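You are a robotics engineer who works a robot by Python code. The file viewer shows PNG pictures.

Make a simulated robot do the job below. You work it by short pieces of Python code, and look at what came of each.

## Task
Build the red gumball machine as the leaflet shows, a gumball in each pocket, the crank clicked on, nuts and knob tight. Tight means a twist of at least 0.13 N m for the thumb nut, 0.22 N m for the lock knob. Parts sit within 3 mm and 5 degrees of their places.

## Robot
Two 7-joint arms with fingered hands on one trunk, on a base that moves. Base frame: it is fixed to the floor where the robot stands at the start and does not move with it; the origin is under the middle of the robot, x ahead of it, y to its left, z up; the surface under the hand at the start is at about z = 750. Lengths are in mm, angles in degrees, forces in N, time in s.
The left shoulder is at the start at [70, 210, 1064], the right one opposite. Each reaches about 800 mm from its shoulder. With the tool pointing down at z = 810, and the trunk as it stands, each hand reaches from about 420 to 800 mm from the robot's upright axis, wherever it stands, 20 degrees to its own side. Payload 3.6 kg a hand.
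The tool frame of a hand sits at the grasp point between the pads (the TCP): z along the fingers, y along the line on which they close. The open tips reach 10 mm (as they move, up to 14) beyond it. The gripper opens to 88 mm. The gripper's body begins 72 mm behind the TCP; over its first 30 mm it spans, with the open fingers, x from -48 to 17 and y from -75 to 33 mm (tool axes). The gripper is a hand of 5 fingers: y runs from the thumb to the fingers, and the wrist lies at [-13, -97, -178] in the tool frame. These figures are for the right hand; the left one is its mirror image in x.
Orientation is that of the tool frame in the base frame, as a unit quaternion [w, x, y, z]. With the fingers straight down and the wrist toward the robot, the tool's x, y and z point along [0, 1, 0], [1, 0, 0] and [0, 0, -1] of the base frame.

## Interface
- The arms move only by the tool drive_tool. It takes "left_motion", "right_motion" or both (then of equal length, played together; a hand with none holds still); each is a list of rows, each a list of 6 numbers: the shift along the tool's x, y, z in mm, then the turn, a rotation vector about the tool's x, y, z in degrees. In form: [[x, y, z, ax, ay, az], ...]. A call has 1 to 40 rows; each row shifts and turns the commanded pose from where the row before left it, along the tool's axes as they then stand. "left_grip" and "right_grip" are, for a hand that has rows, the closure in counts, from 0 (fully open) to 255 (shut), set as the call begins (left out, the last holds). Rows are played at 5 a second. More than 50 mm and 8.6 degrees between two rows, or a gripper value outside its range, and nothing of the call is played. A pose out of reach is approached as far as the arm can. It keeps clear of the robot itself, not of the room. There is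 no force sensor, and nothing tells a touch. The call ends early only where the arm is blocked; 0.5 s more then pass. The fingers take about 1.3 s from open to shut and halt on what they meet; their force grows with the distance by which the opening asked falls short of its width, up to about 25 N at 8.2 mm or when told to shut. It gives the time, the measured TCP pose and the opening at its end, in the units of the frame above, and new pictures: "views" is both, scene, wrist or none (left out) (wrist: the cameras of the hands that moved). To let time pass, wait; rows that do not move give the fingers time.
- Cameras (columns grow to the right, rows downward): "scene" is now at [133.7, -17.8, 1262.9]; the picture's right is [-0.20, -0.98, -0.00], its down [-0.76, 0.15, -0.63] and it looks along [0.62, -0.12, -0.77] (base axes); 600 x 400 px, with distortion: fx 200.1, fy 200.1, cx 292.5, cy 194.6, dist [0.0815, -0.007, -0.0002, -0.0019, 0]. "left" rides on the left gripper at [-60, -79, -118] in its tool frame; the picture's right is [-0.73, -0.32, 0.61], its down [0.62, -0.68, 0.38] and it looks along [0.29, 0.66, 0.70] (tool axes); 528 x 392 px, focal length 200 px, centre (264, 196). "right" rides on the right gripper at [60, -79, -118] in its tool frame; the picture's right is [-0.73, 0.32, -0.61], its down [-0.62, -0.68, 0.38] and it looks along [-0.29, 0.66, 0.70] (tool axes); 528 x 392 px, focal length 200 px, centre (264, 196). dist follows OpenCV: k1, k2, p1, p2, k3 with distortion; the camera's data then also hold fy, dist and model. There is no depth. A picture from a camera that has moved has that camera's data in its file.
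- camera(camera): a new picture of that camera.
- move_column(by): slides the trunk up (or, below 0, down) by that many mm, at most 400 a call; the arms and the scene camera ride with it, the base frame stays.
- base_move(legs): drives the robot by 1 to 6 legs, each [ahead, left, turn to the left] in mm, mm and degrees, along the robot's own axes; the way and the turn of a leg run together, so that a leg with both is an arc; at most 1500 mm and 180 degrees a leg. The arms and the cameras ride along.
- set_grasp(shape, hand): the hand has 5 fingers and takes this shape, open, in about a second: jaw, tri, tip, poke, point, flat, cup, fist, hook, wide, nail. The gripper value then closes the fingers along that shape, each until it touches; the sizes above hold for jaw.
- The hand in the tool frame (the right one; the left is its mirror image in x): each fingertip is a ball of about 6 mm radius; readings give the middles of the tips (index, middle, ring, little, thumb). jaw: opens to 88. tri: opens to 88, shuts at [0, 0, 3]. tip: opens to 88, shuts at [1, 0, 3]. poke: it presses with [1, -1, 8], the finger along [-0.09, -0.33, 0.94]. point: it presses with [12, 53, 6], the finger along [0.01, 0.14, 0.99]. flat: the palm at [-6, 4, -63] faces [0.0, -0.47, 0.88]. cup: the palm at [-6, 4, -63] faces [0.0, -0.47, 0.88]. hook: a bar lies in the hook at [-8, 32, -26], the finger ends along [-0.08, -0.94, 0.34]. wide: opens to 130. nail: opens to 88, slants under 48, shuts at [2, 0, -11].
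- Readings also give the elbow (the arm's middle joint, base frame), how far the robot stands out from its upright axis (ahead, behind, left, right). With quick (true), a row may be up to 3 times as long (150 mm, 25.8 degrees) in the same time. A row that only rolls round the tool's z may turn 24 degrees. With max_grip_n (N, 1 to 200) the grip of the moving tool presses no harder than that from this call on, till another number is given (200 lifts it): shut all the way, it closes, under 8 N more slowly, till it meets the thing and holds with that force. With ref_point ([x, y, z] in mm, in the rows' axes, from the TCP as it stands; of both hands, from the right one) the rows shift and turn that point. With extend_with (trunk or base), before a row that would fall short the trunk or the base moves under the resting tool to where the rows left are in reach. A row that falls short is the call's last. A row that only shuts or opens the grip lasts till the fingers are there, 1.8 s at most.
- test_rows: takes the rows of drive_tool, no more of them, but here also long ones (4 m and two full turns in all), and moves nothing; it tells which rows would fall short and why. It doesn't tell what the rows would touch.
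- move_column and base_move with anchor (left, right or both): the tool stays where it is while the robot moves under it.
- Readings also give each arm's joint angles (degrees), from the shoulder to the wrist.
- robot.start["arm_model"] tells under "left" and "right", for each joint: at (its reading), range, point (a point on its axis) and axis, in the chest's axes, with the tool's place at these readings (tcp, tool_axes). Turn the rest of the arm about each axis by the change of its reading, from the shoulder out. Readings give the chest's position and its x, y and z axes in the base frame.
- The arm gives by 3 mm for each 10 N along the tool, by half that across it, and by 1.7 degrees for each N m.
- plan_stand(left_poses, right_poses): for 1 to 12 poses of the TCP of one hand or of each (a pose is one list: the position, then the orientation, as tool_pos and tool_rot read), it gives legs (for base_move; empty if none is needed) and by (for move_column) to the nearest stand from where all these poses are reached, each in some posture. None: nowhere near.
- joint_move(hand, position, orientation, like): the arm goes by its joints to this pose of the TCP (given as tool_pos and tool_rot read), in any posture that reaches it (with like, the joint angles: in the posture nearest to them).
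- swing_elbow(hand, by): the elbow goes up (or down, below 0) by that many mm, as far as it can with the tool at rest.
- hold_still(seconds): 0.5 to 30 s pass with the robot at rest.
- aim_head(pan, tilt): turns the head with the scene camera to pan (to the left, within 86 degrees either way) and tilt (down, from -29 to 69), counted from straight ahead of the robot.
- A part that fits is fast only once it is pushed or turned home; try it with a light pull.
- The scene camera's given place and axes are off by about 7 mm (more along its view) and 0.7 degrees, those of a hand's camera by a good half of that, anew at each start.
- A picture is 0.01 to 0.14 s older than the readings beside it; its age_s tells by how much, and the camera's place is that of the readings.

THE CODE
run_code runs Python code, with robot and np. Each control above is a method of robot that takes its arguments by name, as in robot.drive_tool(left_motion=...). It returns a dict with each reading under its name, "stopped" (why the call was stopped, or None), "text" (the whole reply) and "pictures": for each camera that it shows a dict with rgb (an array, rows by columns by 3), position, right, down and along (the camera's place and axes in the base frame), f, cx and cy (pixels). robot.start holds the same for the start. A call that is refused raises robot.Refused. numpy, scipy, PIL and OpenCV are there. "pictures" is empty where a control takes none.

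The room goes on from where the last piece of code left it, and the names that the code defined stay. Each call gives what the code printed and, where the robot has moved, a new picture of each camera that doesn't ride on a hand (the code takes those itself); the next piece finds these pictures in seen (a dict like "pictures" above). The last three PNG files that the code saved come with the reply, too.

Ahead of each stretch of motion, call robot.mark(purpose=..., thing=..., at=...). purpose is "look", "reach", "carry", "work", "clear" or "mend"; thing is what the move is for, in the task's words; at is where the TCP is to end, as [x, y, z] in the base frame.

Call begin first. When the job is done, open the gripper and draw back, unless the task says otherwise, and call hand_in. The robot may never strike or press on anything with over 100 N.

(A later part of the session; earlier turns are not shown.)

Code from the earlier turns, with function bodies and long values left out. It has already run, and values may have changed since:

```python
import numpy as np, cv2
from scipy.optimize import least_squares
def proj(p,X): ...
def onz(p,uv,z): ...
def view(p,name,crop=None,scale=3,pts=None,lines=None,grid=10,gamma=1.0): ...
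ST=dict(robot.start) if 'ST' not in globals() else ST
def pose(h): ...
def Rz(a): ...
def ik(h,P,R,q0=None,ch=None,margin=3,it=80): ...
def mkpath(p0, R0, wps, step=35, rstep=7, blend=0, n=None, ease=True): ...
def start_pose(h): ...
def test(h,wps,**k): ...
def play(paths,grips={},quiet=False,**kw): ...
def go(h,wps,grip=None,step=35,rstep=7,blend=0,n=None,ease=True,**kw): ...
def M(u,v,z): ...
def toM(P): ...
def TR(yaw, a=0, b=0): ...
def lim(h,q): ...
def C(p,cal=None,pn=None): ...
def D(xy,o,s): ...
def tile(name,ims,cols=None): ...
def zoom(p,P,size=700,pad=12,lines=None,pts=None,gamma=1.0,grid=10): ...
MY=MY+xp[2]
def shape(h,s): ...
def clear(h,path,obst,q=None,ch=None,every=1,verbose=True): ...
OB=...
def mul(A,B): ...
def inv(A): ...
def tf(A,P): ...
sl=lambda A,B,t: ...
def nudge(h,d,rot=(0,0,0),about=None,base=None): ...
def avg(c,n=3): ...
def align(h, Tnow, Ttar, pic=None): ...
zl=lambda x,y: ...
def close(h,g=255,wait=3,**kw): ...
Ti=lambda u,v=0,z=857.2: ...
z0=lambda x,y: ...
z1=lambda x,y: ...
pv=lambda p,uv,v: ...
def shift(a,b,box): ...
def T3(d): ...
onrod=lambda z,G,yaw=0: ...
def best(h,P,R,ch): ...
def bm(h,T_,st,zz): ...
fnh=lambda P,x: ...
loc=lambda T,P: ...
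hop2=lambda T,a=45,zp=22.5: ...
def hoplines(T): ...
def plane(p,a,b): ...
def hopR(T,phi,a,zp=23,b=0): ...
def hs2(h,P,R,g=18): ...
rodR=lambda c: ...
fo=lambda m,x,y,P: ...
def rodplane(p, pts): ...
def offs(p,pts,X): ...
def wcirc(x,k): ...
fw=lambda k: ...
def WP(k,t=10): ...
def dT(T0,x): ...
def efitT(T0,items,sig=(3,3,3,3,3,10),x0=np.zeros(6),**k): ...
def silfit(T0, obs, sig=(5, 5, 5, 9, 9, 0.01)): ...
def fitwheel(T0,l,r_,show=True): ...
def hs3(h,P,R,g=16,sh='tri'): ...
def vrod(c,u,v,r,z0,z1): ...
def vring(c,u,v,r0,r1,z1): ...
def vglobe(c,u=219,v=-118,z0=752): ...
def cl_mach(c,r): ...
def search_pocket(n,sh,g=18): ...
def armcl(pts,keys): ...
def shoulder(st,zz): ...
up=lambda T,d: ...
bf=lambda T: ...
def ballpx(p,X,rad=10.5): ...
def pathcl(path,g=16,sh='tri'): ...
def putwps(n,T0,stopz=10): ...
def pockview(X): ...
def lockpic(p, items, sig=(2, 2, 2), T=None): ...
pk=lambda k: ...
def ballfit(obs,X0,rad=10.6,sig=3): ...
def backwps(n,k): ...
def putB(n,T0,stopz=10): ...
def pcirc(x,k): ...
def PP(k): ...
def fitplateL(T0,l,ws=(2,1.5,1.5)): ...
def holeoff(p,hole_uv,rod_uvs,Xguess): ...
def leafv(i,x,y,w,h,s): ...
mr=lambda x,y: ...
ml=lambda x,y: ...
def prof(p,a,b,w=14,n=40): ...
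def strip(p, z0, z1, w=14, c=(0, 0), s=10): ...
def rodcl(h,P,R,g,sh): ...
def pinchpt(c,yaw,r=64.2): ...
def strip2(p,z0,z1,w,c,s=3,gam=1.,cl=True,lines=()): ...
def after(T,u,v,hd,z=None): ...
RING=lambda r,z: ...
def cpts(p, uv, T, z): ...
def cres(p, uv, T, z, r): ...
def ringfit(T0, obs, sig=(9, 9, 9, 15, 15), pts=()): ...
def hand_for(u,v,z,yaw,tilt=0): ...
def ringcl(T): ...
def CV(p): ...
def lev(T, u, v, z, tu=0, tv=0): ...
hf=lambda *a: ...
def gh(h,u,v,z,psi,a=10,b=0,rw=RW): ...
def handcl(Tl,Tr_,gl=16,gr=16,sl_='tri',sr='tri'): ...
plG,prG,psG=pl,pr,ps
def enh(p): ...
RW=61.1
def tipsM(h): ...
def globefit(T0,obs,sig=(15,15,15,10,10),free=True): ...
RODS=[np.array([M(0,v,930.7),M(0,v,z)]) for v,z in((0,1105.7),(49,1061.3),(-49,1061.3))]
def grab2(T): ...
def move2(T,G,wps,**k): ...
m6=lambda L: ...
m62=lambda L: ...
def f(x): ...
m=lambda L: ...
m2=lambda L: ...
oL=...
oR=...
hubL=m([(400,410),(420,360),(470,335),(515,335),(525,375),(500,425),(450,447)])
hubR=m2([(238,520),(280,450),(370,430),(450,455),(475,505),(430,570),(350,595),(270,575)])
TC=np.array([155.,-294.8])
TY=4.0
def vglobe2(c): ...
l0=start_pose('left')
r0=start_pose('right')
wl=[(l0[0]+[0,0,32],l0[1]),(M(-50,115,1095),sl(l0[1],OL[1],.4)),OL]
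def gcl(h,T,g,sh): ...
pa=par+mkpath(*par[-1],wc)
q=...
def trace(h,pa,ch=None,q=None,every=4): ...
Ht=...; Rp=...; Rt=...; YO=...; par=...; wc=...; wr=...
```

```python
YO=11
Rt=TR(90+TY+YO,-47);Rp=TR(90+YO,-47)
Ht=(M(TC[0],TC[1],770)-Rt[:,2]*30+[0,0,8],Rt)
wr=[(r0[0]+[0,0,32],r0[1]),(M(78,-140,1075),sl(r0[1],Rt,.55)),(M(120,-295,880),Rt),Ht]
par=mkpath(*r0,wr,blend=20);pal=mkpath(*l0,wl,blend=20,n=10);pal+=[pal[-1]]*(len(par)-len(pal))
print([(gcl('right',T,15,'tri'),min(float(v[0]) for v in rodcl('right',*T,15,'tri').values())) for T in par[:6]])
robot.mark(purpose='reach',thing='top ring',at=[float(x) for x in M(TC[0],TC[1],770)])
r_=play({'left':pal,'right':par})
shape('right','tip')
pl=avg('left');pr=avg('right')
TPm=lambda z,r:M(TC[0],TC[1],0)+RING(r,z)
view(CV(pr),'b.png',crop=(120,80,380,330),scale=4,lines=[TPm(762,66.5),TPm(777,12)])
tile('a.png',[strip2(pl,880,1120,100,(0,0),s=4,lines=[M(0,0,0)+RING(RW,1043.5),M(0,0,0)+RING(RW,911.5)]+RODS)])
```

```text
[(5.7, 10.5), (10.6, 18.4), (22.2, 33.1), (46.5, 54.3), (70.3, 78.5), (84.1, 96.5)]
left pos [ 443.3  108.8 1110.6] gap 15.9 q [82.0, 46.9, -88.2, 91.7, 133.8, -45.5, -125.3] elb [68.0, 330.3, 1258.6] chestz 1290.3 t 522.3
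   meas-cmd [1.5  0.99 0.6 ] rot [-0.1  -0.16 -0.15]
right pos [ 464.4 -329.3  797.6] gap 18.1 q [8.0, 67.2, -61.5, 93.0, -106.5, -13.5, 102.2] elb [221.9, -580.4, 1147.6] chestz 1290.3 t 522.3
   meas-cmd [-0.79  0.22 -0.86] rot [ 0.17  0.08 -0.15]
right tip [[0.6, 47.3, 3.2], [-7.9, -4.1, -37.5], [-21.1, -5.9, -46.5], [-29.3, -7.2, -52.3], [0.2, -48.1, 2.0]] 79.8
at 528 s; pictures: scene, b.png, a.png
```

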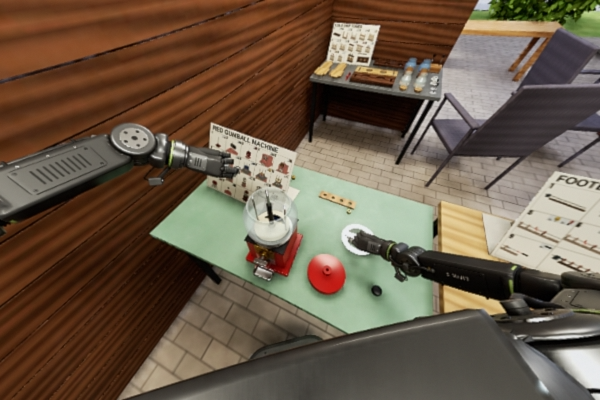

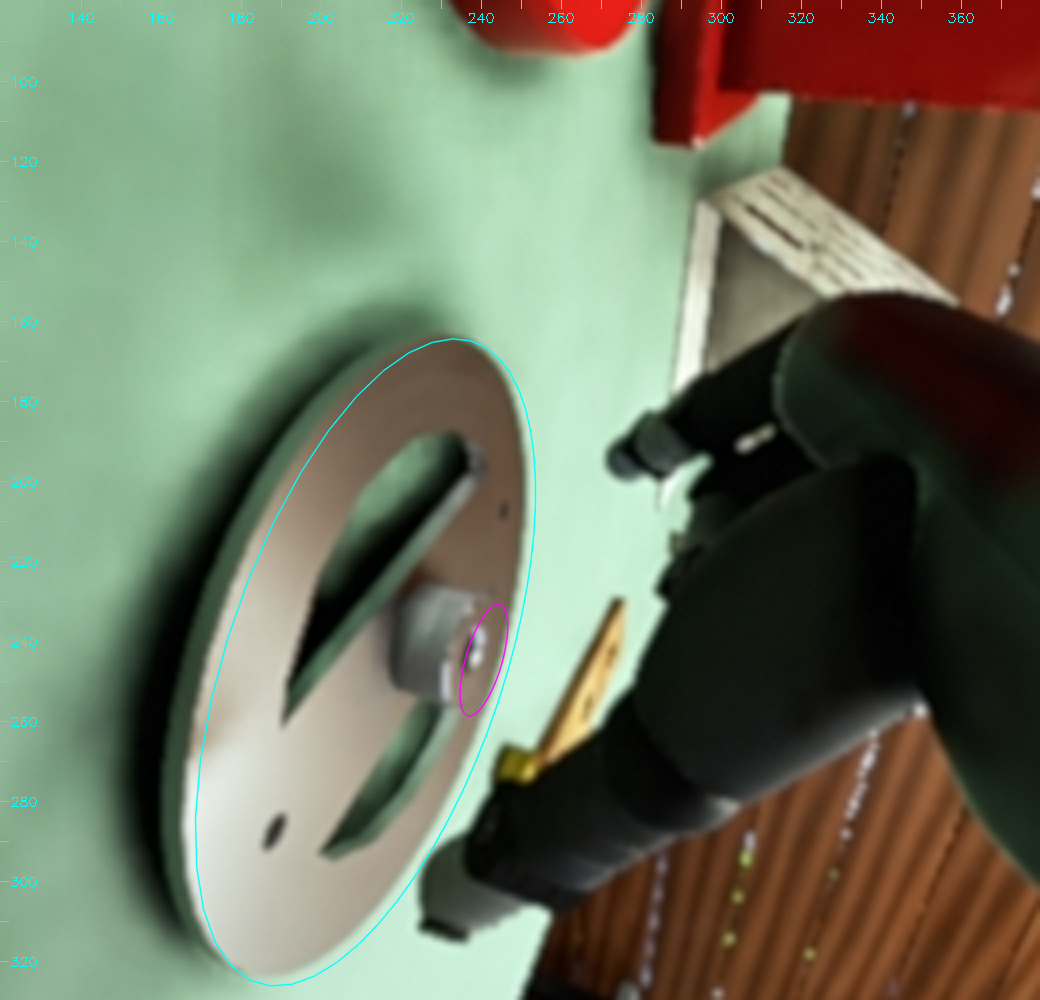

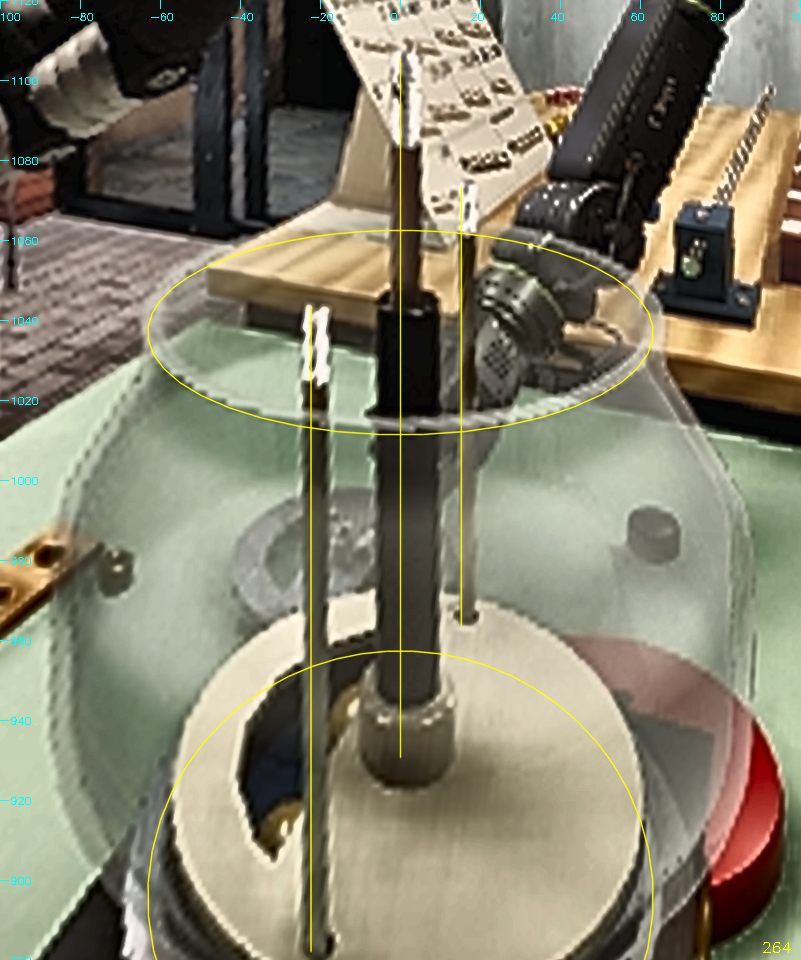

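```python
m=lambda L:[D(q,(120,80),4) for q in L]
oP=m([(440,340),(360,385),(290,480),(225,610),(190,750),(185,860),(205,945),(250,975),(330,945),(400,875),(470,730),(510,620),(526,510),(520,420),(490,358)])
hP=m([(275,831),(504,511)]);cP=m([(477,647)])
hubP=m([(445,690),(447,660),(460,620),(480,598)]);hbP=m([(392,650),(398,612),(420,588),(405,682)])
hLs=[D(q,(340,125),12) for q in [(367,252),(620,590)]];hRs=[D((722,317),(0,195),10)]
def f(x):
    u,v,z,yaw,R_,hh,rh=x[:7];T=(M(u,v,z),Rz(MY+yaw));r=[]
    for p,n,o,hs,vs in((pr,x[7:10]*0,oP,hP,(-49,49)),(plG,x[7:10],oL,hLs,(-49,49)),(prG,x[10:13],oR,hRs,(49,))):
        Tn=(T[0]+n,T[1]);r+=[cres(p,o,Tn,0,R_)]+[proj(C(p),tf(Tn,np.array([[0,vv,0.]])))[0]-q for q,vv in zip(hs,vs)]
    r+=[proj(C(pr),tf(T,np.array([[0,0,hh]])))[0]-cP[0],cres(pr,hubP,T,hh,rh),cres(pr,hbP,T,0,rh),cres(plG,hubL,(T[0]+x[7:10],T[1]),hh,rh),cres(prG,hubR,(T[0]+x[10:13],T[1]),hh,rh)]
    return np.r_[np.concatenate(r),x[7:]/2]
x=least_squares(f,np.r_[155,-295,760,4,67,15,12,np.zeros(6)],jac=lambda x:np.array([(f(x+d)-f(x-d))/.1 for d in np.eye(13)*.05]).T).x;print(x.round(1),f(x).round(1))
print(toM(pose('right')[0]),toM(start_pose('right')[0]))
```

```text
[ 155.7 -293.6  759.1    3.1   66.6   13.9   11.8    0.7   -3.     1.8   -1.9   -0.5    1.7] [-0.7 -1.2 -1.7 -0.4 -0.1  0.4  1.7  0.4 -1.4 -0.6 -2.  -0.5 -0.2 -0.  -0.1  0.1  0.2 -0.4  0.3 -0.1 -0.2  0.2  0.7  0.3  0.3  0.2 -0.4 -0.5 -0.  -0.2 -0.1
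 -0.2  0.2  0.3  0.3 -0.  -0.1  1.3  0.6  0.5  0.2 -0.   0.2 -0.2  0.1  0.3  0.8  0.7 -0.1 -0.   0.1 -0.1 -1.7  1.5  0.   0.3  0.6  0.5 -1.3  0.2 -0.3 -1.3
  0.1 -0.  -0.1  0.8 -0.1  0.1  0.3 -0.1  0.7 -0.  -0.5 -0.1  0.4  0.4 -0.1  0.4 -1.5  0.9 -0.9 -0.3  0.8]
[ 132.06 -299.57  798.36] [ 133.81 -300.48  798.46]
at 528 s; pictures: none, as the robot has not moved
```

```python
Ttop=(M(155.7,-293.6,759.1),Rz(MY+3.1))
tgt=M(155.7,-293.6,767.3)-Rt@np.array([.5,-.4,2.5])
P=start_pose('right')[0]+tgt-pose('right')[0]
r_=go('right',[(P,start_pose('right')[1])],n=6,grip=140)
T=pose('right');print([toM(T[0]+T[1]@np.array(ST['right_fingertips'][i])).round(1) for i in(0,4)])
pr=avg('right')
view(CV(pr),'b.png',crop=(150,110,350,330),scale=4,lines=[tf(Ttop,RING(66.6,0)),tf(Ttop,RING(11.8,13.9))])
```

```text
right pos [ 487.3 -328.5  771.5] gap 38.3 q [18.0, 62.4, -72.0, 82.4, -118.4, -16.5, 116.6] elb [242.4, -559.2, 1136.9] chestz 1290.3 t 531.5
   meas-cmd [-0.72 -0.77  2.03] rot [ 0.17  0.08 -0.15]
[array([ 150.9, -270.7,  769.5]), array([ 163.6, -319.6,  770.1])]
at 532 s; pictures: scene, b.png
```

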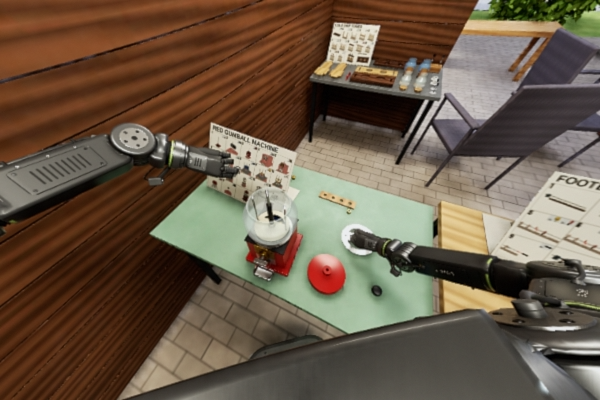

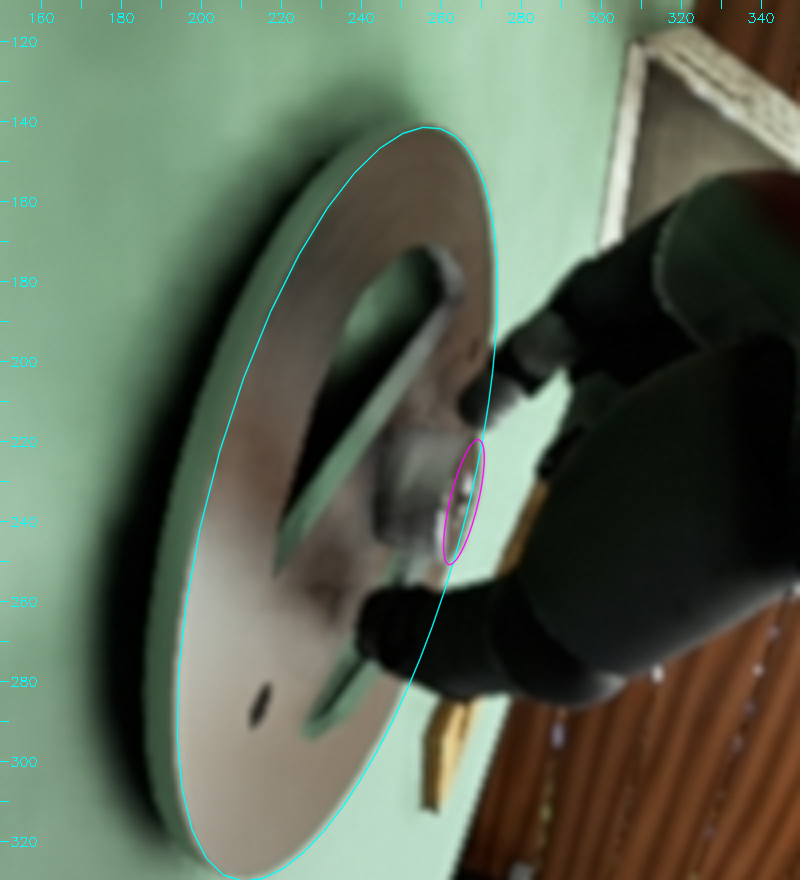

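```python
P,R=nudge('right',(-1.5,1.2,-2.6))
r_=play({'right':[(P,R)]*2})
r_=close('right',wait=1,max_grip_n=8)
pr0=avg('right');T=pose('right');print([toM(T[0]+T[1]@np.array(ST['right_fingertips'][i])).round(1) for i in(0,4)])
Gt=mul(inv(pose('right')),Ttop)
robot.mark(purpose='carry',thing='top ring',at=[float(x) for x in M(0,0,1060)])
r_=go('right',[nudge('right',(0,0,30))],n=4)
pr=avg('right');Tn=mul(pose('right'),Gt);print(ST['right_fingertips'])
tile('a.png',[view(CV(p),'x.png',crop=(160,110,320,345),scale=4,lines=[tf(T_,RING(66.6,0)),tf(T_,RING(11.8,13.9))]) for p,T_ in((pr0,Ttop),(pr,Tn))])
```

```text
right pos [ 487.  -325.7  769.1] gap 38.5 q [18.0, 61.9, -72.2, 81.8, -118.5, -16.7, 116.6] elb [241.6, -557.0, 1132.3] chestz 1290.3 t 532.1
   meas-cmd [0.24 0.58 2.23] rot [ 0.17  0.08 -0.15]
right pos [ 487.4 -325.2  769.6] gap 12.2 q [18.1, 61.9, -72.2, 81.8, -118.5, -16.8, 116.7] elb [242.3, -555.1, 1129.2] chestz 1290.3 t 533.8
   meas-cmd [0.64 1.08 2.73] rot [ 0.22  0.04 -0.25]
[[-0.7, 11.1, 4.0], [-7.1, -3.4, -41.6], [-21.1, -6.0, -47.6], [-31.2, -7.3, -52.7], [0.0, -18.0, 2.6]]
[array([ 154.8, -280.3,  767.3]), array([ 160.7, -308.8,  767.6])]
right pos [ 486.4 -325.1  797.4] gap 0.9 q [14.8, 65.9, -66.5, 89.2, -112.3, -12.9, 110.2] elb [231.5, -572.1, 1146.5] chestz 1290.3 t 535.2
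   meas-cmd [-0.36  1.18  0.53] rot [ 0.07  0.08 -0.2 ]
[[0.5, 4.0, 4.8], [-6.8, -2.7, -40.1], [-20.1, -6.0, -47.3], [-30.8, -6.9, -52.5], [0.1, -10.8, 2.9]]
at 535 s; pictures: scene, x.png, a.png
```

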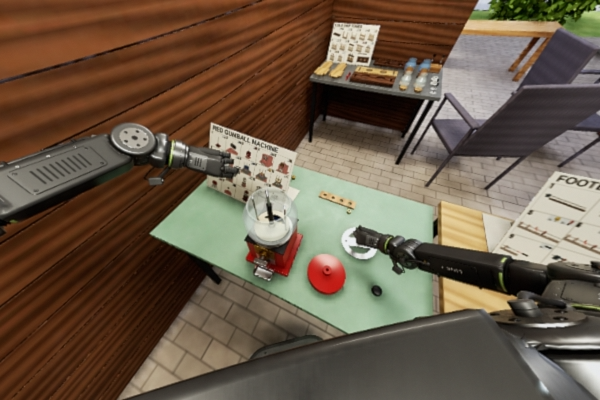

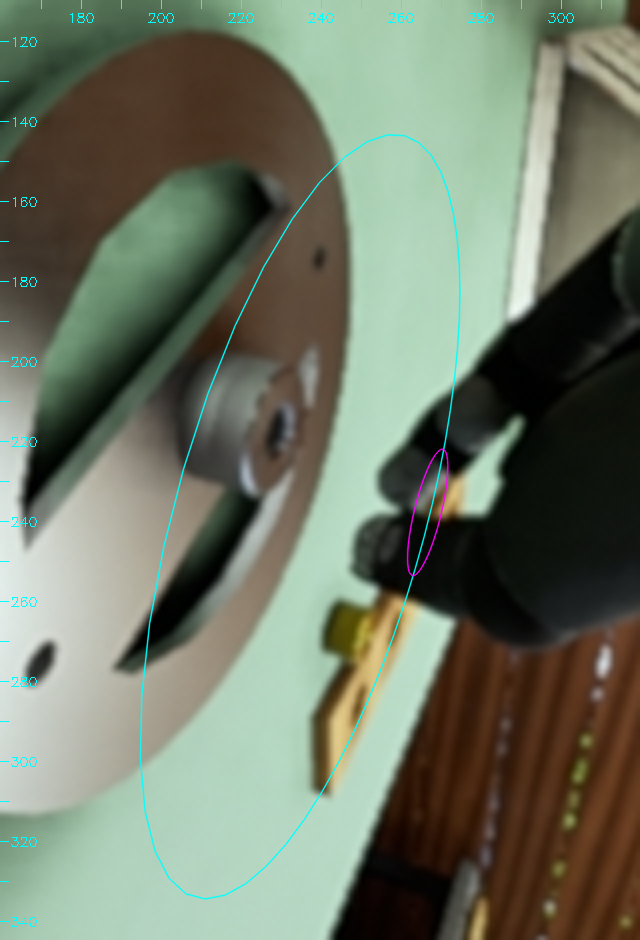

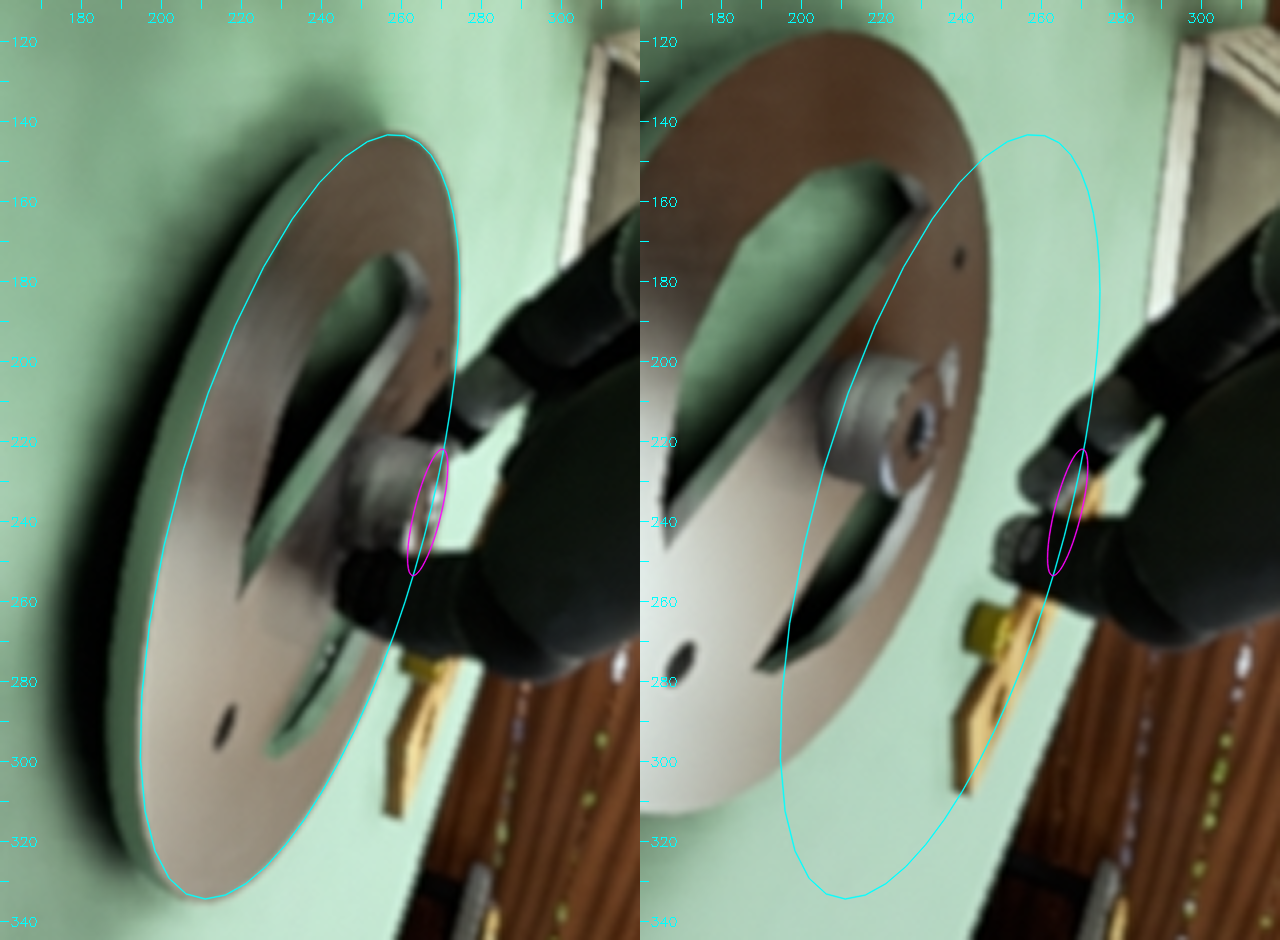

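```python
ps=avg('scene');pl=avg('left')
view(CV(pr),'b.png',crop=(100,105,270,325),scale=5,gamma=.8)
tile('a.png',[view(CV(ps),'x.png',crop=(330,215,390,270),scale=12,lines=[tf(Ttop,RING(66.6,0))]),zoom(CV(pl),np.array([M(60,-370,755),M(230,-220,780),M(60,-220,755),M(230,-370,755)]),size=660,lines=[tf(Ttop,RING(66.6,0))])])
```

```text
zoom 270 left origin (286, 78) scale 6.875
at 535 s; pictures: b.png, x.png, a.png
```

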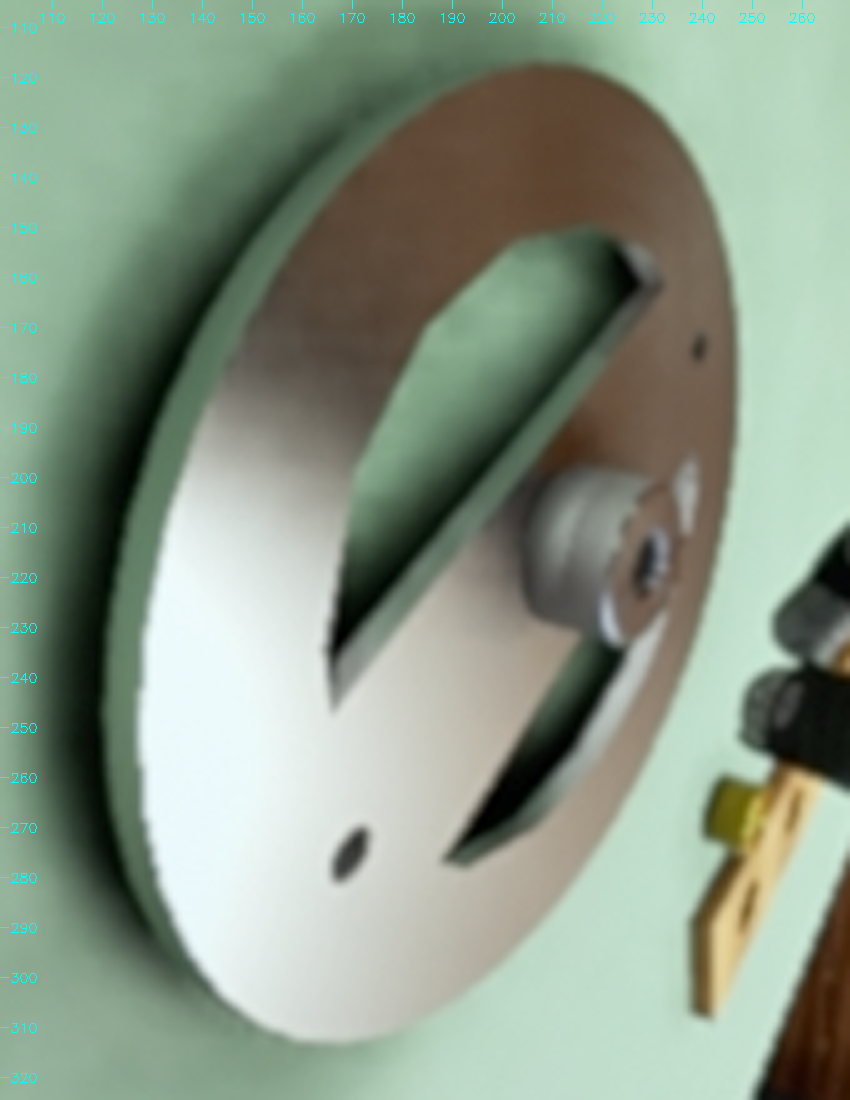

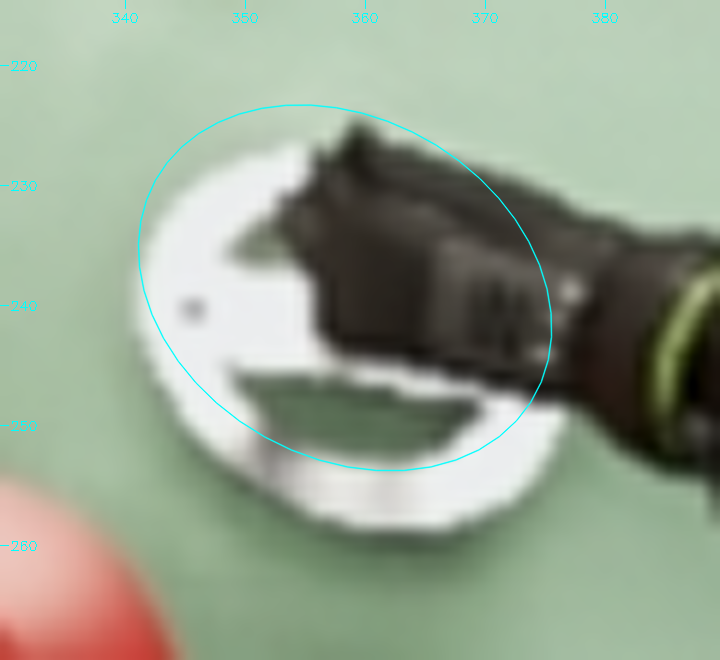

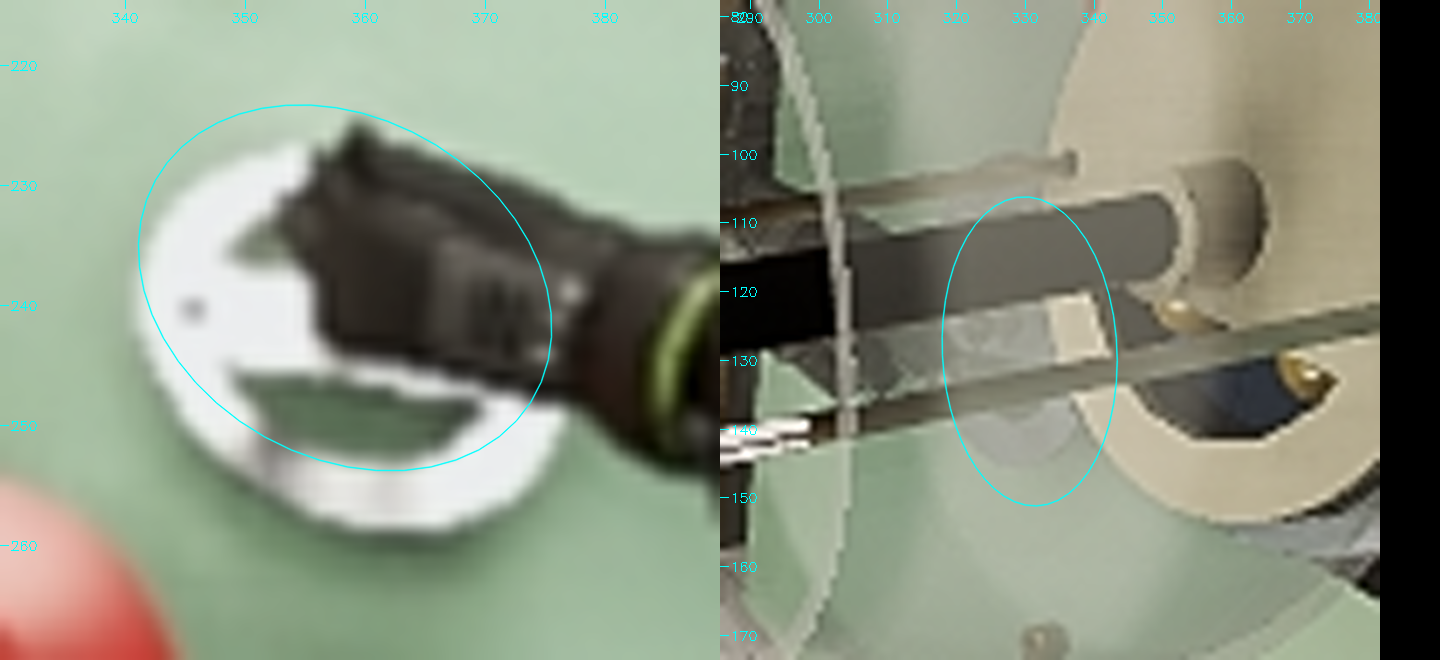

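```python
m=lambda L:[D(q,(100,105),5) for q in L]
oN=m([(540,63),(440,100),(330,200),(240,345),(175,510),(141,680),(146,850),(190,975),(260,1033),(340,1043),(450,1005),(570,905),(680,700),(725,520),(738,370),(720,220),(675,125),(610,75)])
hN=m([(351,854),(698,348)]);cN=m([(651,563)]);hubN=m([(620,645),(605,610),(612,550),(640,497),(665,480)]);hbN=m([(560,466),(533,490),(522,545),(530,600),(552,622)])
oS=[D(q,(330,215),12) for q in [(133,300),(150,225),(215,168),(165,390),(250,480),(330,520),(420,532),(510,500),(560,430)]];hS=[D((193,308),(330,215),12)]
for HV,wz in((49,0),(49,1),(49.5,0)):
  def f(x):
    u,v,z,yaw,R_,hh,rh=x[:7];T=(M(u,v,z),Rz(MY+yaw))
    r=[cres(pr,oN,T,0,R_)]+[proj(C(pr),tf(T,np.array([[0,vv,0.]])))[0]-q for q,vv in zip(hN,(-HV,HV))]
    r+=[proj(C(pr),tf(T,np.array([[0,0,hh]])))[0]-cN[0],cres(pr,hubN,T,hh,rh),cres(pr,hbN,T,0,rh),wz*cres(ps,oS,T,0,R_),wz*(proj(C(ps),tf(T,np.array([[0,HV,0.]])))[0]-hS[0])]
    return np.concatenate(r)
  x=least_squares(f,np.r_[135,-295,760,4,67,15,12],jac=lambda x:np.array([(f(x+d)-f(x-d))/.1 for d in np.eye(7)*.05]).T).x;print(x.round(1),f(x).round(1))
T=pose('right');print(proj(C(pr),np.array([T[0]+T[1]@np.array(ST['right_fingertips'][i]) for i in(0,4)])),m([(808,622),(775,710)]))
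```

```text
[ 139.9 -300.9  759.4   13.6   66.7   13.7   12.2] [-0.1 -0.7 -1.  -1.4 -0.9 -0.   0.9  2.   1.  -0.6 -0.5  1.4  0.3 -0.9 -1.  -0.3  0.3 -0.   0.3  0.3  0.5  0.4 -0.6  0.7 -0.6 -0.   0.3  0.2  0.7  1.2  1.8
 -0.3 -2.2 -0.8  0.   0.   0.   0.   0.   0.   0.   0.  -0.   0.  -0. ]
[ 140.8 -299.9  758.6   14.    67.4   13.8   12.3] [-0.1 -0.8 -1.  -1.5 -1.  -0.1  0.8  1.9  0.9 -0.6 -0.5  1.4  0.4 -0.9 -1.  -0.3  0.3 -0.   1.1 -0.2  0.2  0.4 -0.6  0.7 -0.6 -0.   0.3  0.2  0.8  1.2  1.8
 -0.4 -2.2 -0.8  1.   0.7 -0.1  0.6  0.5  0.6  0.7  0.5  0.1  0.7 -0.3]
[ 140.9 -299.8  758.6   13.7   67.5   13.8   12.3] [-0.1 -0.7 -1.  -1.4 -0.9 -0.   0.9  2.   1.  -0.6 -0.5  1.4  0.4 -0.9 -1.  -0.3  0.3 -0.   0.4  0.3  0.4  0.4 -0.6  0.7 -0.6 -0.   0.3  0.2  0.7  1.2  1.8
 -0.3 -2.2 -0.8  0.   0.  -0.   0.   0.   0.   0.   0.   0.   0.  -0. ]
[[260.55 230.51]
 [255.65 246.3 ]] [array([261.2, 229. ]), array([254.6, 246.6])]
at 535 s; pictures: none, as the robot has not moved
```

```python
TC=np.array([140.3,-300.4]);TY=13.8
r0=start_pose('right')
for yw,a in((90,0),(70,0),(50,0),(70,-8)):
    Rt=TR(yw+TY,a);Rp=TR(yw,a)
    wr=[(M(TC[0],TC[1],800),Rt),(M(TC[0],TC[1],770),Rt)]
    wc=[(M(TC[0],TC[1],880),Rt),(M(130,-130,1125),Rp),(M(0,0,1135),Rp),(M(0,0,1059),Rp)]
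    print(yw,a,test('right',wr+wc).split('\n')[0])
    pa=mkpath(*r0,wr)+mkpath(*wr[-1],wc)
    trace('right',pa,every=7)
    print(rodcl('right',*wc[-1],16,'tri'),rodcl('right',*wc[-1],24,'tri'))
```

```text
90 0 right hand would fall short: row 1, 2, 3, 4, 5, 6 (row 1: joint 3, 7 at its end (1 is at the shoulder); short by 6.0 mm and 19.0 degrees; another posture of the arm reaches the last pose; with extend_with the robot looks for a place from which the rows are in reach)
0 [ 154. -294.  797.] [  19.   66.  -71.   88. -116.  -12.  117.] 0.1 margin 48 elb [ -42. -575. 1153.]
7 [ 141. -300.  800.] [  80.   59. -144.   90. -118.   -9.  169.] 53.1 margin 3 elb [  42. -501. 1237.]
14 [ 139. -280.  909.] [  83.   71. -120.   93.  -47.   36.   99.] 0.0 margin 27 elb [  18. -550. 1261.]
21 [ 131. -143. 1106.] [ 114.   61. -122.  107.  -66.   42.  155.] 0.0 margin 17 elb [  40. -505. 1347.]
28 [   0.    0. 1101.] [ 131.   19. -144.  111.  -44.   11.  169.] 13.1 margin 3 elb [  11. -319. 1467.]
30 [   0.    0. 1059.] [ 124.   19. -144.  108.  -49.    9.  169.] 19.3 margin 3 elb [  29. -308. 1434.]
{'rod': (5.7, 16), 'L': (20.4, 1), 'R': (15.7, 18)} {'rod': (10.6, 12), 'L': (13.0, 5), 'R': (9.2, 17)}
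70 0 right hand would fall short: row 1, 2, 3, 4, 5, 6 (row 1: joint 3, 7 at its end (1 is at the shoulder); short by 3.0 mm and 12.0 degrees; another posture of the arm reaches the last pose; with extend_with the robot looks for a place from which the rows are in reach)
0 [ 154. -294.  797.] [  17.   66.  -69.   88. -114.  -12.  115.] 0.2 margin 50 elb [ -45. -576. 1151.]
7 [ 141. -300.  800.] [  80.   59. -144.   90. -102.   -9.  169.] 22.9 margin 3 elb [  41. -505. 1239.]
14 [ 139. -280.  909.] [  89.   74. -128.  101.  -63.   20.  129.] 0.1 margin 19 elb [   9. -565. 1271.]
21 [ 131. -143. 1106.] [ 130.   54. -144.  108.  -62.   29.  169.] 23.9 margin 3 elb [  31. -492. 1396.]
28 [   0.    0. 1101.] [ 129.   20. -144.  107.  -32.   13.  169.] 60.0 margin 3 elb [  17. -320. 1459.]
30 [   0.    0. 1059.] [ 122.   20. -144.  105.  -36.    9.  169.] 63.6 margin 3 elb [  34. -312. 1426.]
{'rod': (5.5, 16), 'L': (18.5, 1), 'R': (18.8, 18)} {'rod': (10.6, 12), 'L': (11.6, 1), 'R': (13.5, 17)}
50 0 every row is in reach
0 [ 154. -294.  797.] [  16.   66.  -68.   88. -113.  -12.  113.] 0.1 margin 51 elb [ -47. -576. 1149.]
7 [ 144. -299.  799.] [  -4.   56.  -27.   92. -113.   26.  142.] 0.0 margin 30 elb [ -91. -578. 1106.]
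14 [ 140. -300.  847.] [  -4.   61.  -22.   98. -112.   36.  160.] 0.0 margin 12 elb [ -80. -590. 1130.]
21 [ 133. -182. 1050.] [   9.   34.    3.  120. -130.   78.  169.] 49.8 margin 3 elb [ -86. -486. 1044.]
28 [  25.  -25. 1133.] [   9.   -2.   -9.  130. -161.   78.  169.] 115.5 margin 3 elb [-178. -321.  993.]
32 [   0.    0. 1059.] [   7.   -4.  -12.  124. -161.   78.  169.] 93.0 margin 3 elb [-194. -321.  990.]
{'rod': (5.4, 16), 'L': (21.0, 1), 'R': (25.3, 17)} {'rod': (10.5, 12), 'L': (17.6, 1), 'R': (22.9, 17)}
70 -8 right hand would fall short: row 4, 5, 6 (row 4: joint 6, 7 at its end (1 is at the shoulder); short by 86.0 mm and 4.0 degrees; another posture of the arm reaches the last pose; with extend_with the robot looks for a place from which the rows are in reach)
0 [ 154. -294.  797.] [  17.   66.  -69.   88. -113.  -12.  114.] 0.2 margin 51 elb [ -45. -576. 1151.]
7 [ 140. -300.  781.] [  76.   57. -144.   85. -103.  -13.  169.] 4.7 margin 3 elb [  43. -494. 1225.]
14 [ 138. -261.  937.] [  98.   75. -134.  111. -104.   18.  169.] 0.3 margin 3 elb [   6. -569. 1285.]
21 [ 122. -122. 1126.] [  37.   47.  -23.  115. -115.   78.  169.] 51.8 margin 3 elb [  10. -477. 1133.]
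28 [   0.    0. 1070.] [  15.    8.  -25.  124. -161.   78.  169.] 73.2 margin 3 elb [-129. -348. 1003.]
29 [   0.    0. 1059.] [  15.    8.  -25.  123. -161.   78.  169.] 68.5 margin 3 elb [-130. -349. 1002.]
{'rod': (4.8, 12), 'L': (17.7, 1), 'R': (20.0, 17)} {'rod': (4.8, 12), 'L': (10.6, 1), 'R': (14.4, 17)}
at 535 s; pictures: scene
```

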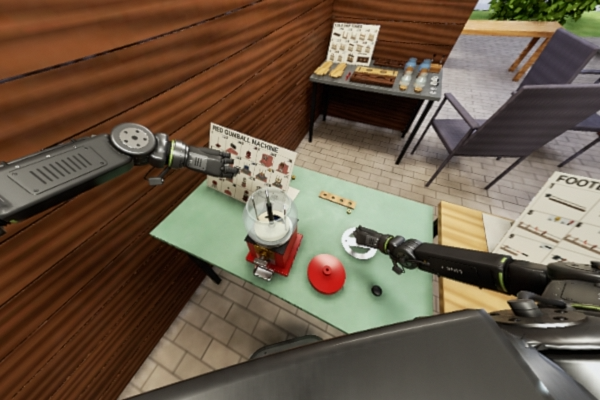

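```python
def sim(h,pa,ch=None,q=None):
    q=np.array(ST[h+'_joint angles']) if q is None else q;mm=99;em=0;dq=0;Q=[]
    for P,R in pa:
        q2,e,pts=ik(h,P,R,q,ch);mm=min(mm,lim(h,q2).min());em=max(em,e);dq=max(dq,np.abs(q2-q).max());q=q2;Q.append(q)
    return round(mm),round(em,1),round(dq),np.array(Q)
for yw in(70,90,105):
  for mid in((70,-40,830),(60,-30,830),(75,-30,860),(85,-35,880)):
    Rt=TR(yw+TY,0);Rp=TR(yw,0)
    wr=[(M(140,-290,mid[2]),TR(mid[0],mid[1])),(M(TC[0],TC[1],mid[2]),TR((mid[0]+yw+TY)/2,-10)),(M(TC[0],TC[1],800),Rt)]
    wc=[(M(TC[0],TC[1],770),Rt),(M(TC[0],TC[1],880),Rt),(M(130,-130,1125),Rp),(M(0,0,1135),Rp),(M(0,0,1059),Rp)]
    pa=mkpath(*r0,wr,blend=20);n=len(pa);pa+=mkpath(*wr[-1],wc)
    a,b,c,Q=sim('right',pa)
    print(yw,mid,n,a,b,c,Q[n-1].round(),Q[-4].round(),test('right',wr+wc).split('\n')[0][:70])
```

```text
70 (70, -40, 830) 13 3 63.6 43 [  80.   57. -144.   82.   27.   17.   45.] [ 135.   19. -144.  108.  -29.   16.  169.] right hand would fall short: row 6, 7, 8 (row 6: joint 6, 7 at its end
70 (60, -30, 830) 14 3 63.6 44 [  80.   57. -144.   82.   27.   17.   45.] [ 135.   19. -144.  108.  -29.   16.  169.] right hand would fall short: row 6, 7, 8 (row 6: joint 3, 7 at its end
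70 (75, -30, 860) 12 3 63.6 36 [  80.   57. -144.   82.   27.   17.   45.] [ 135.   19. -144.  108.  -29.   16.  169.] every row is in reach
70 (85, -35, 880) 11 19 0.3 50 [  52.   66. -100.   82.  138.  -20.  -82.] [ 108.   35. -105.  119.   70.  -54.   56.] every row is in reach
90 (70, -40, 830) 15 3 19.3 39 [  79.   53. -144.   73.    6.   32.   51.] [ 137.   19. -144.  112.  -41.   13.  169.] right hand would fall short: row 8 (row 8: joint 3, 7 at its end (1 is
90 (60, -30, 830) 17 3 19.3 40 [  79.   53. -144.   73.    7.   32.   51.] [ 137.   19. -144.  112.  -41.   13.  169.] right hand would fall short: row 8 (row 8: joint 3, 7 at its end (1 is
90 (75, -30, 860) 13 3 19.3 64 [  78.   54. -141.   73.    3.   32.   53.] [ 137.   19. -144.  112.  -41.   13.  169.] every row is in reach
90 (85, -35, 880) 11 11 0.3 68 [  57.   61. -105.   73.  145.  -36. -103.] [ 113.   36. -113.  114.   89.  -39.   23.] every row is in reach
105 (70, -40, 830) 16 3 0.2 40 [  78.   49. -144.   66.   -1.   43.   47.] [ 132.   22. -140.  109.  -29.   20.  143.] every row is in reach
105 (60, -30, 830) 18 3 0.3 35 [  78.   49. -144.   66.   -1.   43.   47.] [ 132.   22. -140.  109.  -29.   20.  143.] every row is in reach
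105 (75, -30, 860) 15 3 0.3 59 [  76.   51. -140.   66.   -6.   43.   50.] [ 132.   22. -140.  109.  -29.   20.  143.] every row is in reach
105 (85, -35, 880) 12 17 0.3 74 [  59.   57. -107.   66.  144.  -47. -114.] [ 112.   36. -113.  109.  108.  -39.   -7.] right hand would fall short: row 7 (row 7: joint 6, 7 at its end (1 is
at 535 s; pictures: scene
```

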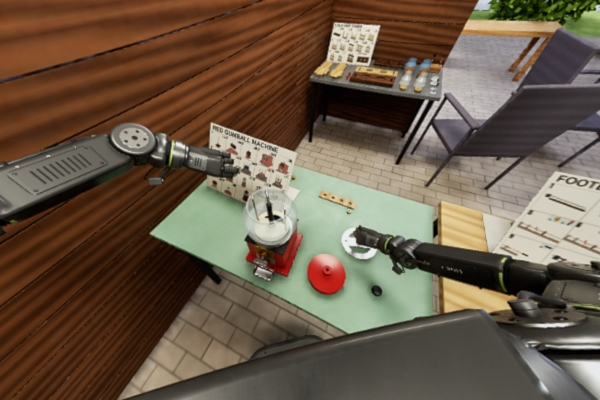

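```python
for yw in(75,85):
  for mid in((140,-270,900,85,-35),(130,-260,900,85,-30),(140,-270,930,85,-30),(120,-260,880,80,-30),(150,-250,880,85,-30)):
    Rt=TR(yw+TY,0);Rp=TR(yw,0)
    wr=[(M(*mid[:3]),TR(*mid[3:])),(M(TC[0],TC[1]+5,mid[2]-20),TR(yw+TY,-3)),(M(TC[0],TC[1],800),Rt)]
    wc=[(M(TC[0],TC[1],770),Rt),(M(TC[0],TC[1],880),Rt),(M(130,-130,1125),Rp),(M(0,0,1135),Rp),(M(0,0,1059),Rp)]
    pa=mkpath(*r0,wr,blend=20,step=25);n=len(pa);pa+=mkpath(*wr[-1],wc)
    a,b,c,Q=sim('right',pa)
    print(yw,mid,n,a,b,c,Q[:n,5].max().round(),Q[n-1].round(),Q[-4].round(),test('right',wr+wc).split('\n')[0][:50])
```

```text
75 (140, -270, 900, 85, -35) 14 20 0.3 44 -9.0 [  54.   65. -102.   79.  142.  -24.  -89.] [ 110.   36. -108.  118.   74.  -49.   49.] every row is in reach
75 (130, -260, 900, 85, -30) 14 16 0.3 50 -8.0 [  56.   65. -106.   80.  145.  -23.  -92.] [ 117.   33. -116.  118.   76.  -43.   51.] every row is in reach
75 (140, -270, 930, 85, -30) 16 21 0.3 36 -6.0 [  53.   65. -101.   80.  140.  -24.  -88.] [ 108.   36. -106.  118.   73.  -51.   48.] every row is in reach
75 (120, -260, 880, 80, -30) 13 20 0.3 59 -10.0 [  54.   65. -102.   79.  141.  -24.  -89.] [ 110.   36. -108.  118.   74.  -49.   49.] every row is in reach
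75 (150, -250, 880, 85, -30) 12 3 94.7 40 59.0 [  2.  44. -12.  80. -99.  58. 111.] [  32.   21.  -26.  117. -128.   78.  169.] right hand would fall short: row 6, 7, 8 (row 6: j
85 (140, -270, 900, 85, -35) 14 16 0.3 49 -9.0 [  57.   63. -106.   75.  146.  -31. -100.] [ 115.   35. -115.  115.   84.  -40.   33.] every row is in reach
85 (130, -260, 900, 85, -30) 14 7 0.3 57 -7.0 [  59.   62. -109.   75.  148.  -31. -101.] [ 120.   33. -121.  115.   87.  -34.   34.] every row is in reach
85 (140, -270, 930, 85, -30) 16 17 0.3 39 -7.0 [  56.   63. -104.   75.  144.  -32.  -99.] [ 112.   36. -111.  115.   83.  -42.   33.] every row is in reach
85 (120, -260, 880, 80, -30) 13 8 0.3 59 -4.0 [  56.   63. -104.   75.  144.  -32.  -99.] [ 112.   36. -111.  115.   83.  -42.   33.] every row is in reach
85 (150, -250, 880, 85, -30) 12 3 71.1 40 63.0 [  7.  45. -17.  75. -95.  63. 100.] [  49.   29.  -39.  109. -110.   78.  169.] right hand would fall short: row 7, 8 (row 7: join
at 535 s; pictures: scene
```

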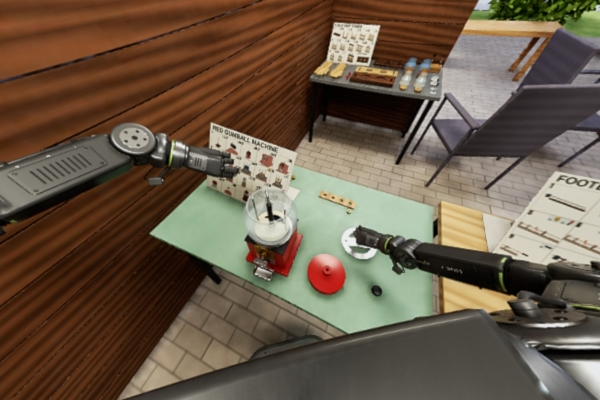

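```python
yw=75;Rt=TR(yw+TY,0);Rp=TR(yw,0)
wr=[(M(135,-268,915),TR(85,-33)),(M(TC[0],TC[1]+5,895),TR(yw+TY,-3)),(M(TC[0],TC[1],797),Rt)]
pa=mkpath(*r0,wr,blend=20,step=25);a,b,c,Q=sim('right',pa);print(len(pa),a,b,c,Q[-1].round(),test('right',wr).split('\n')[0])
clear('right',pa,{k:OB[k] for k in ['stub','block','tab2','lid','table','body']})
robot.mark(purpose='mend',thing='top ring',at=[float(x) for x in M(TC[0],TC[1],770)])
shape('right','tri')
r_=play({'right':pa},{'right':135})
pr=avg('right');Ttop=(M(TC[0],TC[1],759.1),Rz(MY+TY))
view(CV(pr),'b.png',crop=(130,130,330,330),scale=5,lines=[tf(Ttop,RING(67,0)),tf(Ttop,RING(12.2,13.8))]);print(ST['right_fingertips'])
```

```text
15 25 0.2 42 [ 51.  65. -99.  79. 139. -24. -88.] every row is in reach
right rows 15 ikerr 0.2 {'stub': (125, 0, 'fore'), 'block': (146, 0, 'fore'), 'tab2': (145, 0, 'hand12'), 'lid': (83, 0, 'hand6'), 'table': (35, 14, 'hand3'), 'body': (177, 5, 'hand0')} q [ 51  65 -99  79 139 -24 -88]
right tri [[4.6, 43.0, 3.4], [-8.3, 47.1, 3.8], [-20.5, -5.9, -46.2], [-30.8, -6.9, -52.5], [0.0, -49.7, 2.5]] 81.8
right pos [ 470.2 -328.3  798.2] gap 41.2 q [47.5, 65.6, -93.8, 80.4, 134.1, -24.6, -84.6] elb [290.7, -543.8, 1187.0] chestz 1290.2 t 539.9
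   meas-cmd [-1.39  2.34  1.2 ] rot [0.25 0.2  0.14]
[[7.6, 25.7, 3.1], [-7.3, 26.7, 3.1], [-20.5, -5.9, -46.2], [-30.4, -6.9, -51.2], [-0.2, -27.6, 2.9]]
at 540 s; pictures: scene, b.png
```

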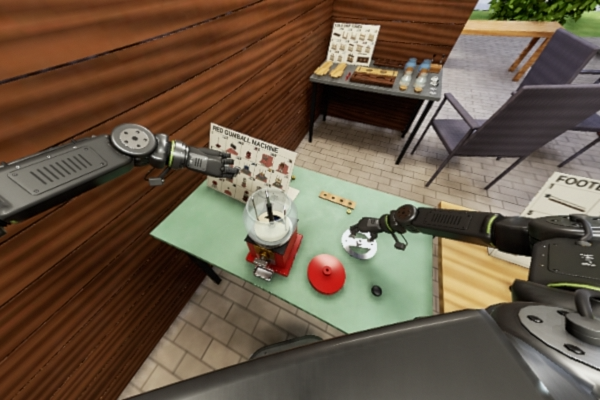

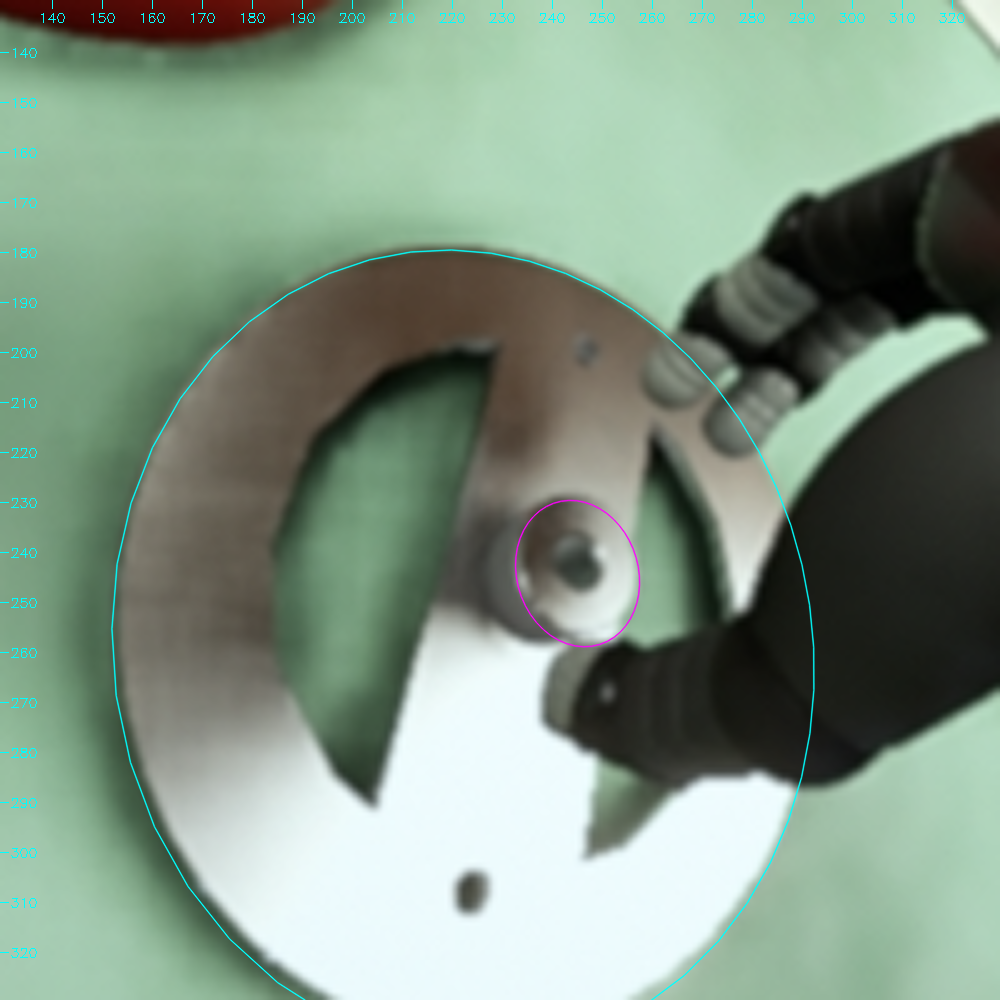

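```python
m=lambda L:[D(q,(130,130),5) for q in L]
hub=onz(C(pr),np.array(m([(577,564)])),773)[0];hs=onz(C(pr),np.array(m([(472,892),(586,351)])),759.3)
print(toM(hub),toM(hs),np.linalg.norm(hs[0]-hs[1]),np.degrees(np.arctan2(-(toM(hs[1])-toM(hs[0]))[0],(toM(hs[1])-toM(hs[0]))[1])))
cen=(hub+hs.mean(0))/2;cen[2]=766.3
R0=start_pose('right')[1]
tgt=cen-R0@np.array([0,-1.5,3])
P=start_pose('right')[0]+tgt-pose('right')[0]
r_=go('right',[(P,R0)],n=5)
print(tipsM('right').round(1))
r_=close('right',wait=2,max_grip_n=12)
print(tipsM('right').round(1))
pr0=avg('right')
view(CV(pr0),'b.png',crop=(150,110,350,330),scale=5,lines=[tf(Ttop,RING(67,0)),tf(Ttop,RING(12.2,13.8))])
```

```text
[ 139.32 -299.67  773.  ] [[ 151.05 -346.73  759.3 ]
 [ 127.9  -251.27  759.3 ]] 98.22149015190999 13.631175670833388
right pos [ 472.  -328.8  769.2] gap 41.1 q [42.3, 61.2, -89.6, 73.4, 137.3, -25.7, -90.3] elb [293.6, -532.3, 1163.9] chestz 1291.2 t 541.3
   meas-cmd [-0.33  0.89  1.36] rot [0.25 0.2  0.14]
[[ 133.2 -272.7  766.2]
 [ 148.1 -271.9  766.2]
 [ 140.2 -326.2  766.9]]
right pos [ 470.6 -329.5  769.9] gap 13.5 q [42.7, 61.3, -90.1, 73.5, 136.8, -25.6, -89.6] elb [292.2, -532.3, 1162.6] chestz 1290.1 t 543.2
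   meas-cmd [-1.73  0.19  2.06] rot [-0.22  0.14 -0.21]
[[8.0, 14.2, 4.3], [-7.2, 13.9, 2.3], [-21.6, -5.2, -45.9], [-30.4, -6.9, -51.2], [0.5, -16.0, 3.2]]
[[ 131.5 -285.1  765.6]
 [ 146.7 -285.8  767.5]
 [ 138.2 -315.5  766.8]]
at 543 s; pictures: scene, b.png
```

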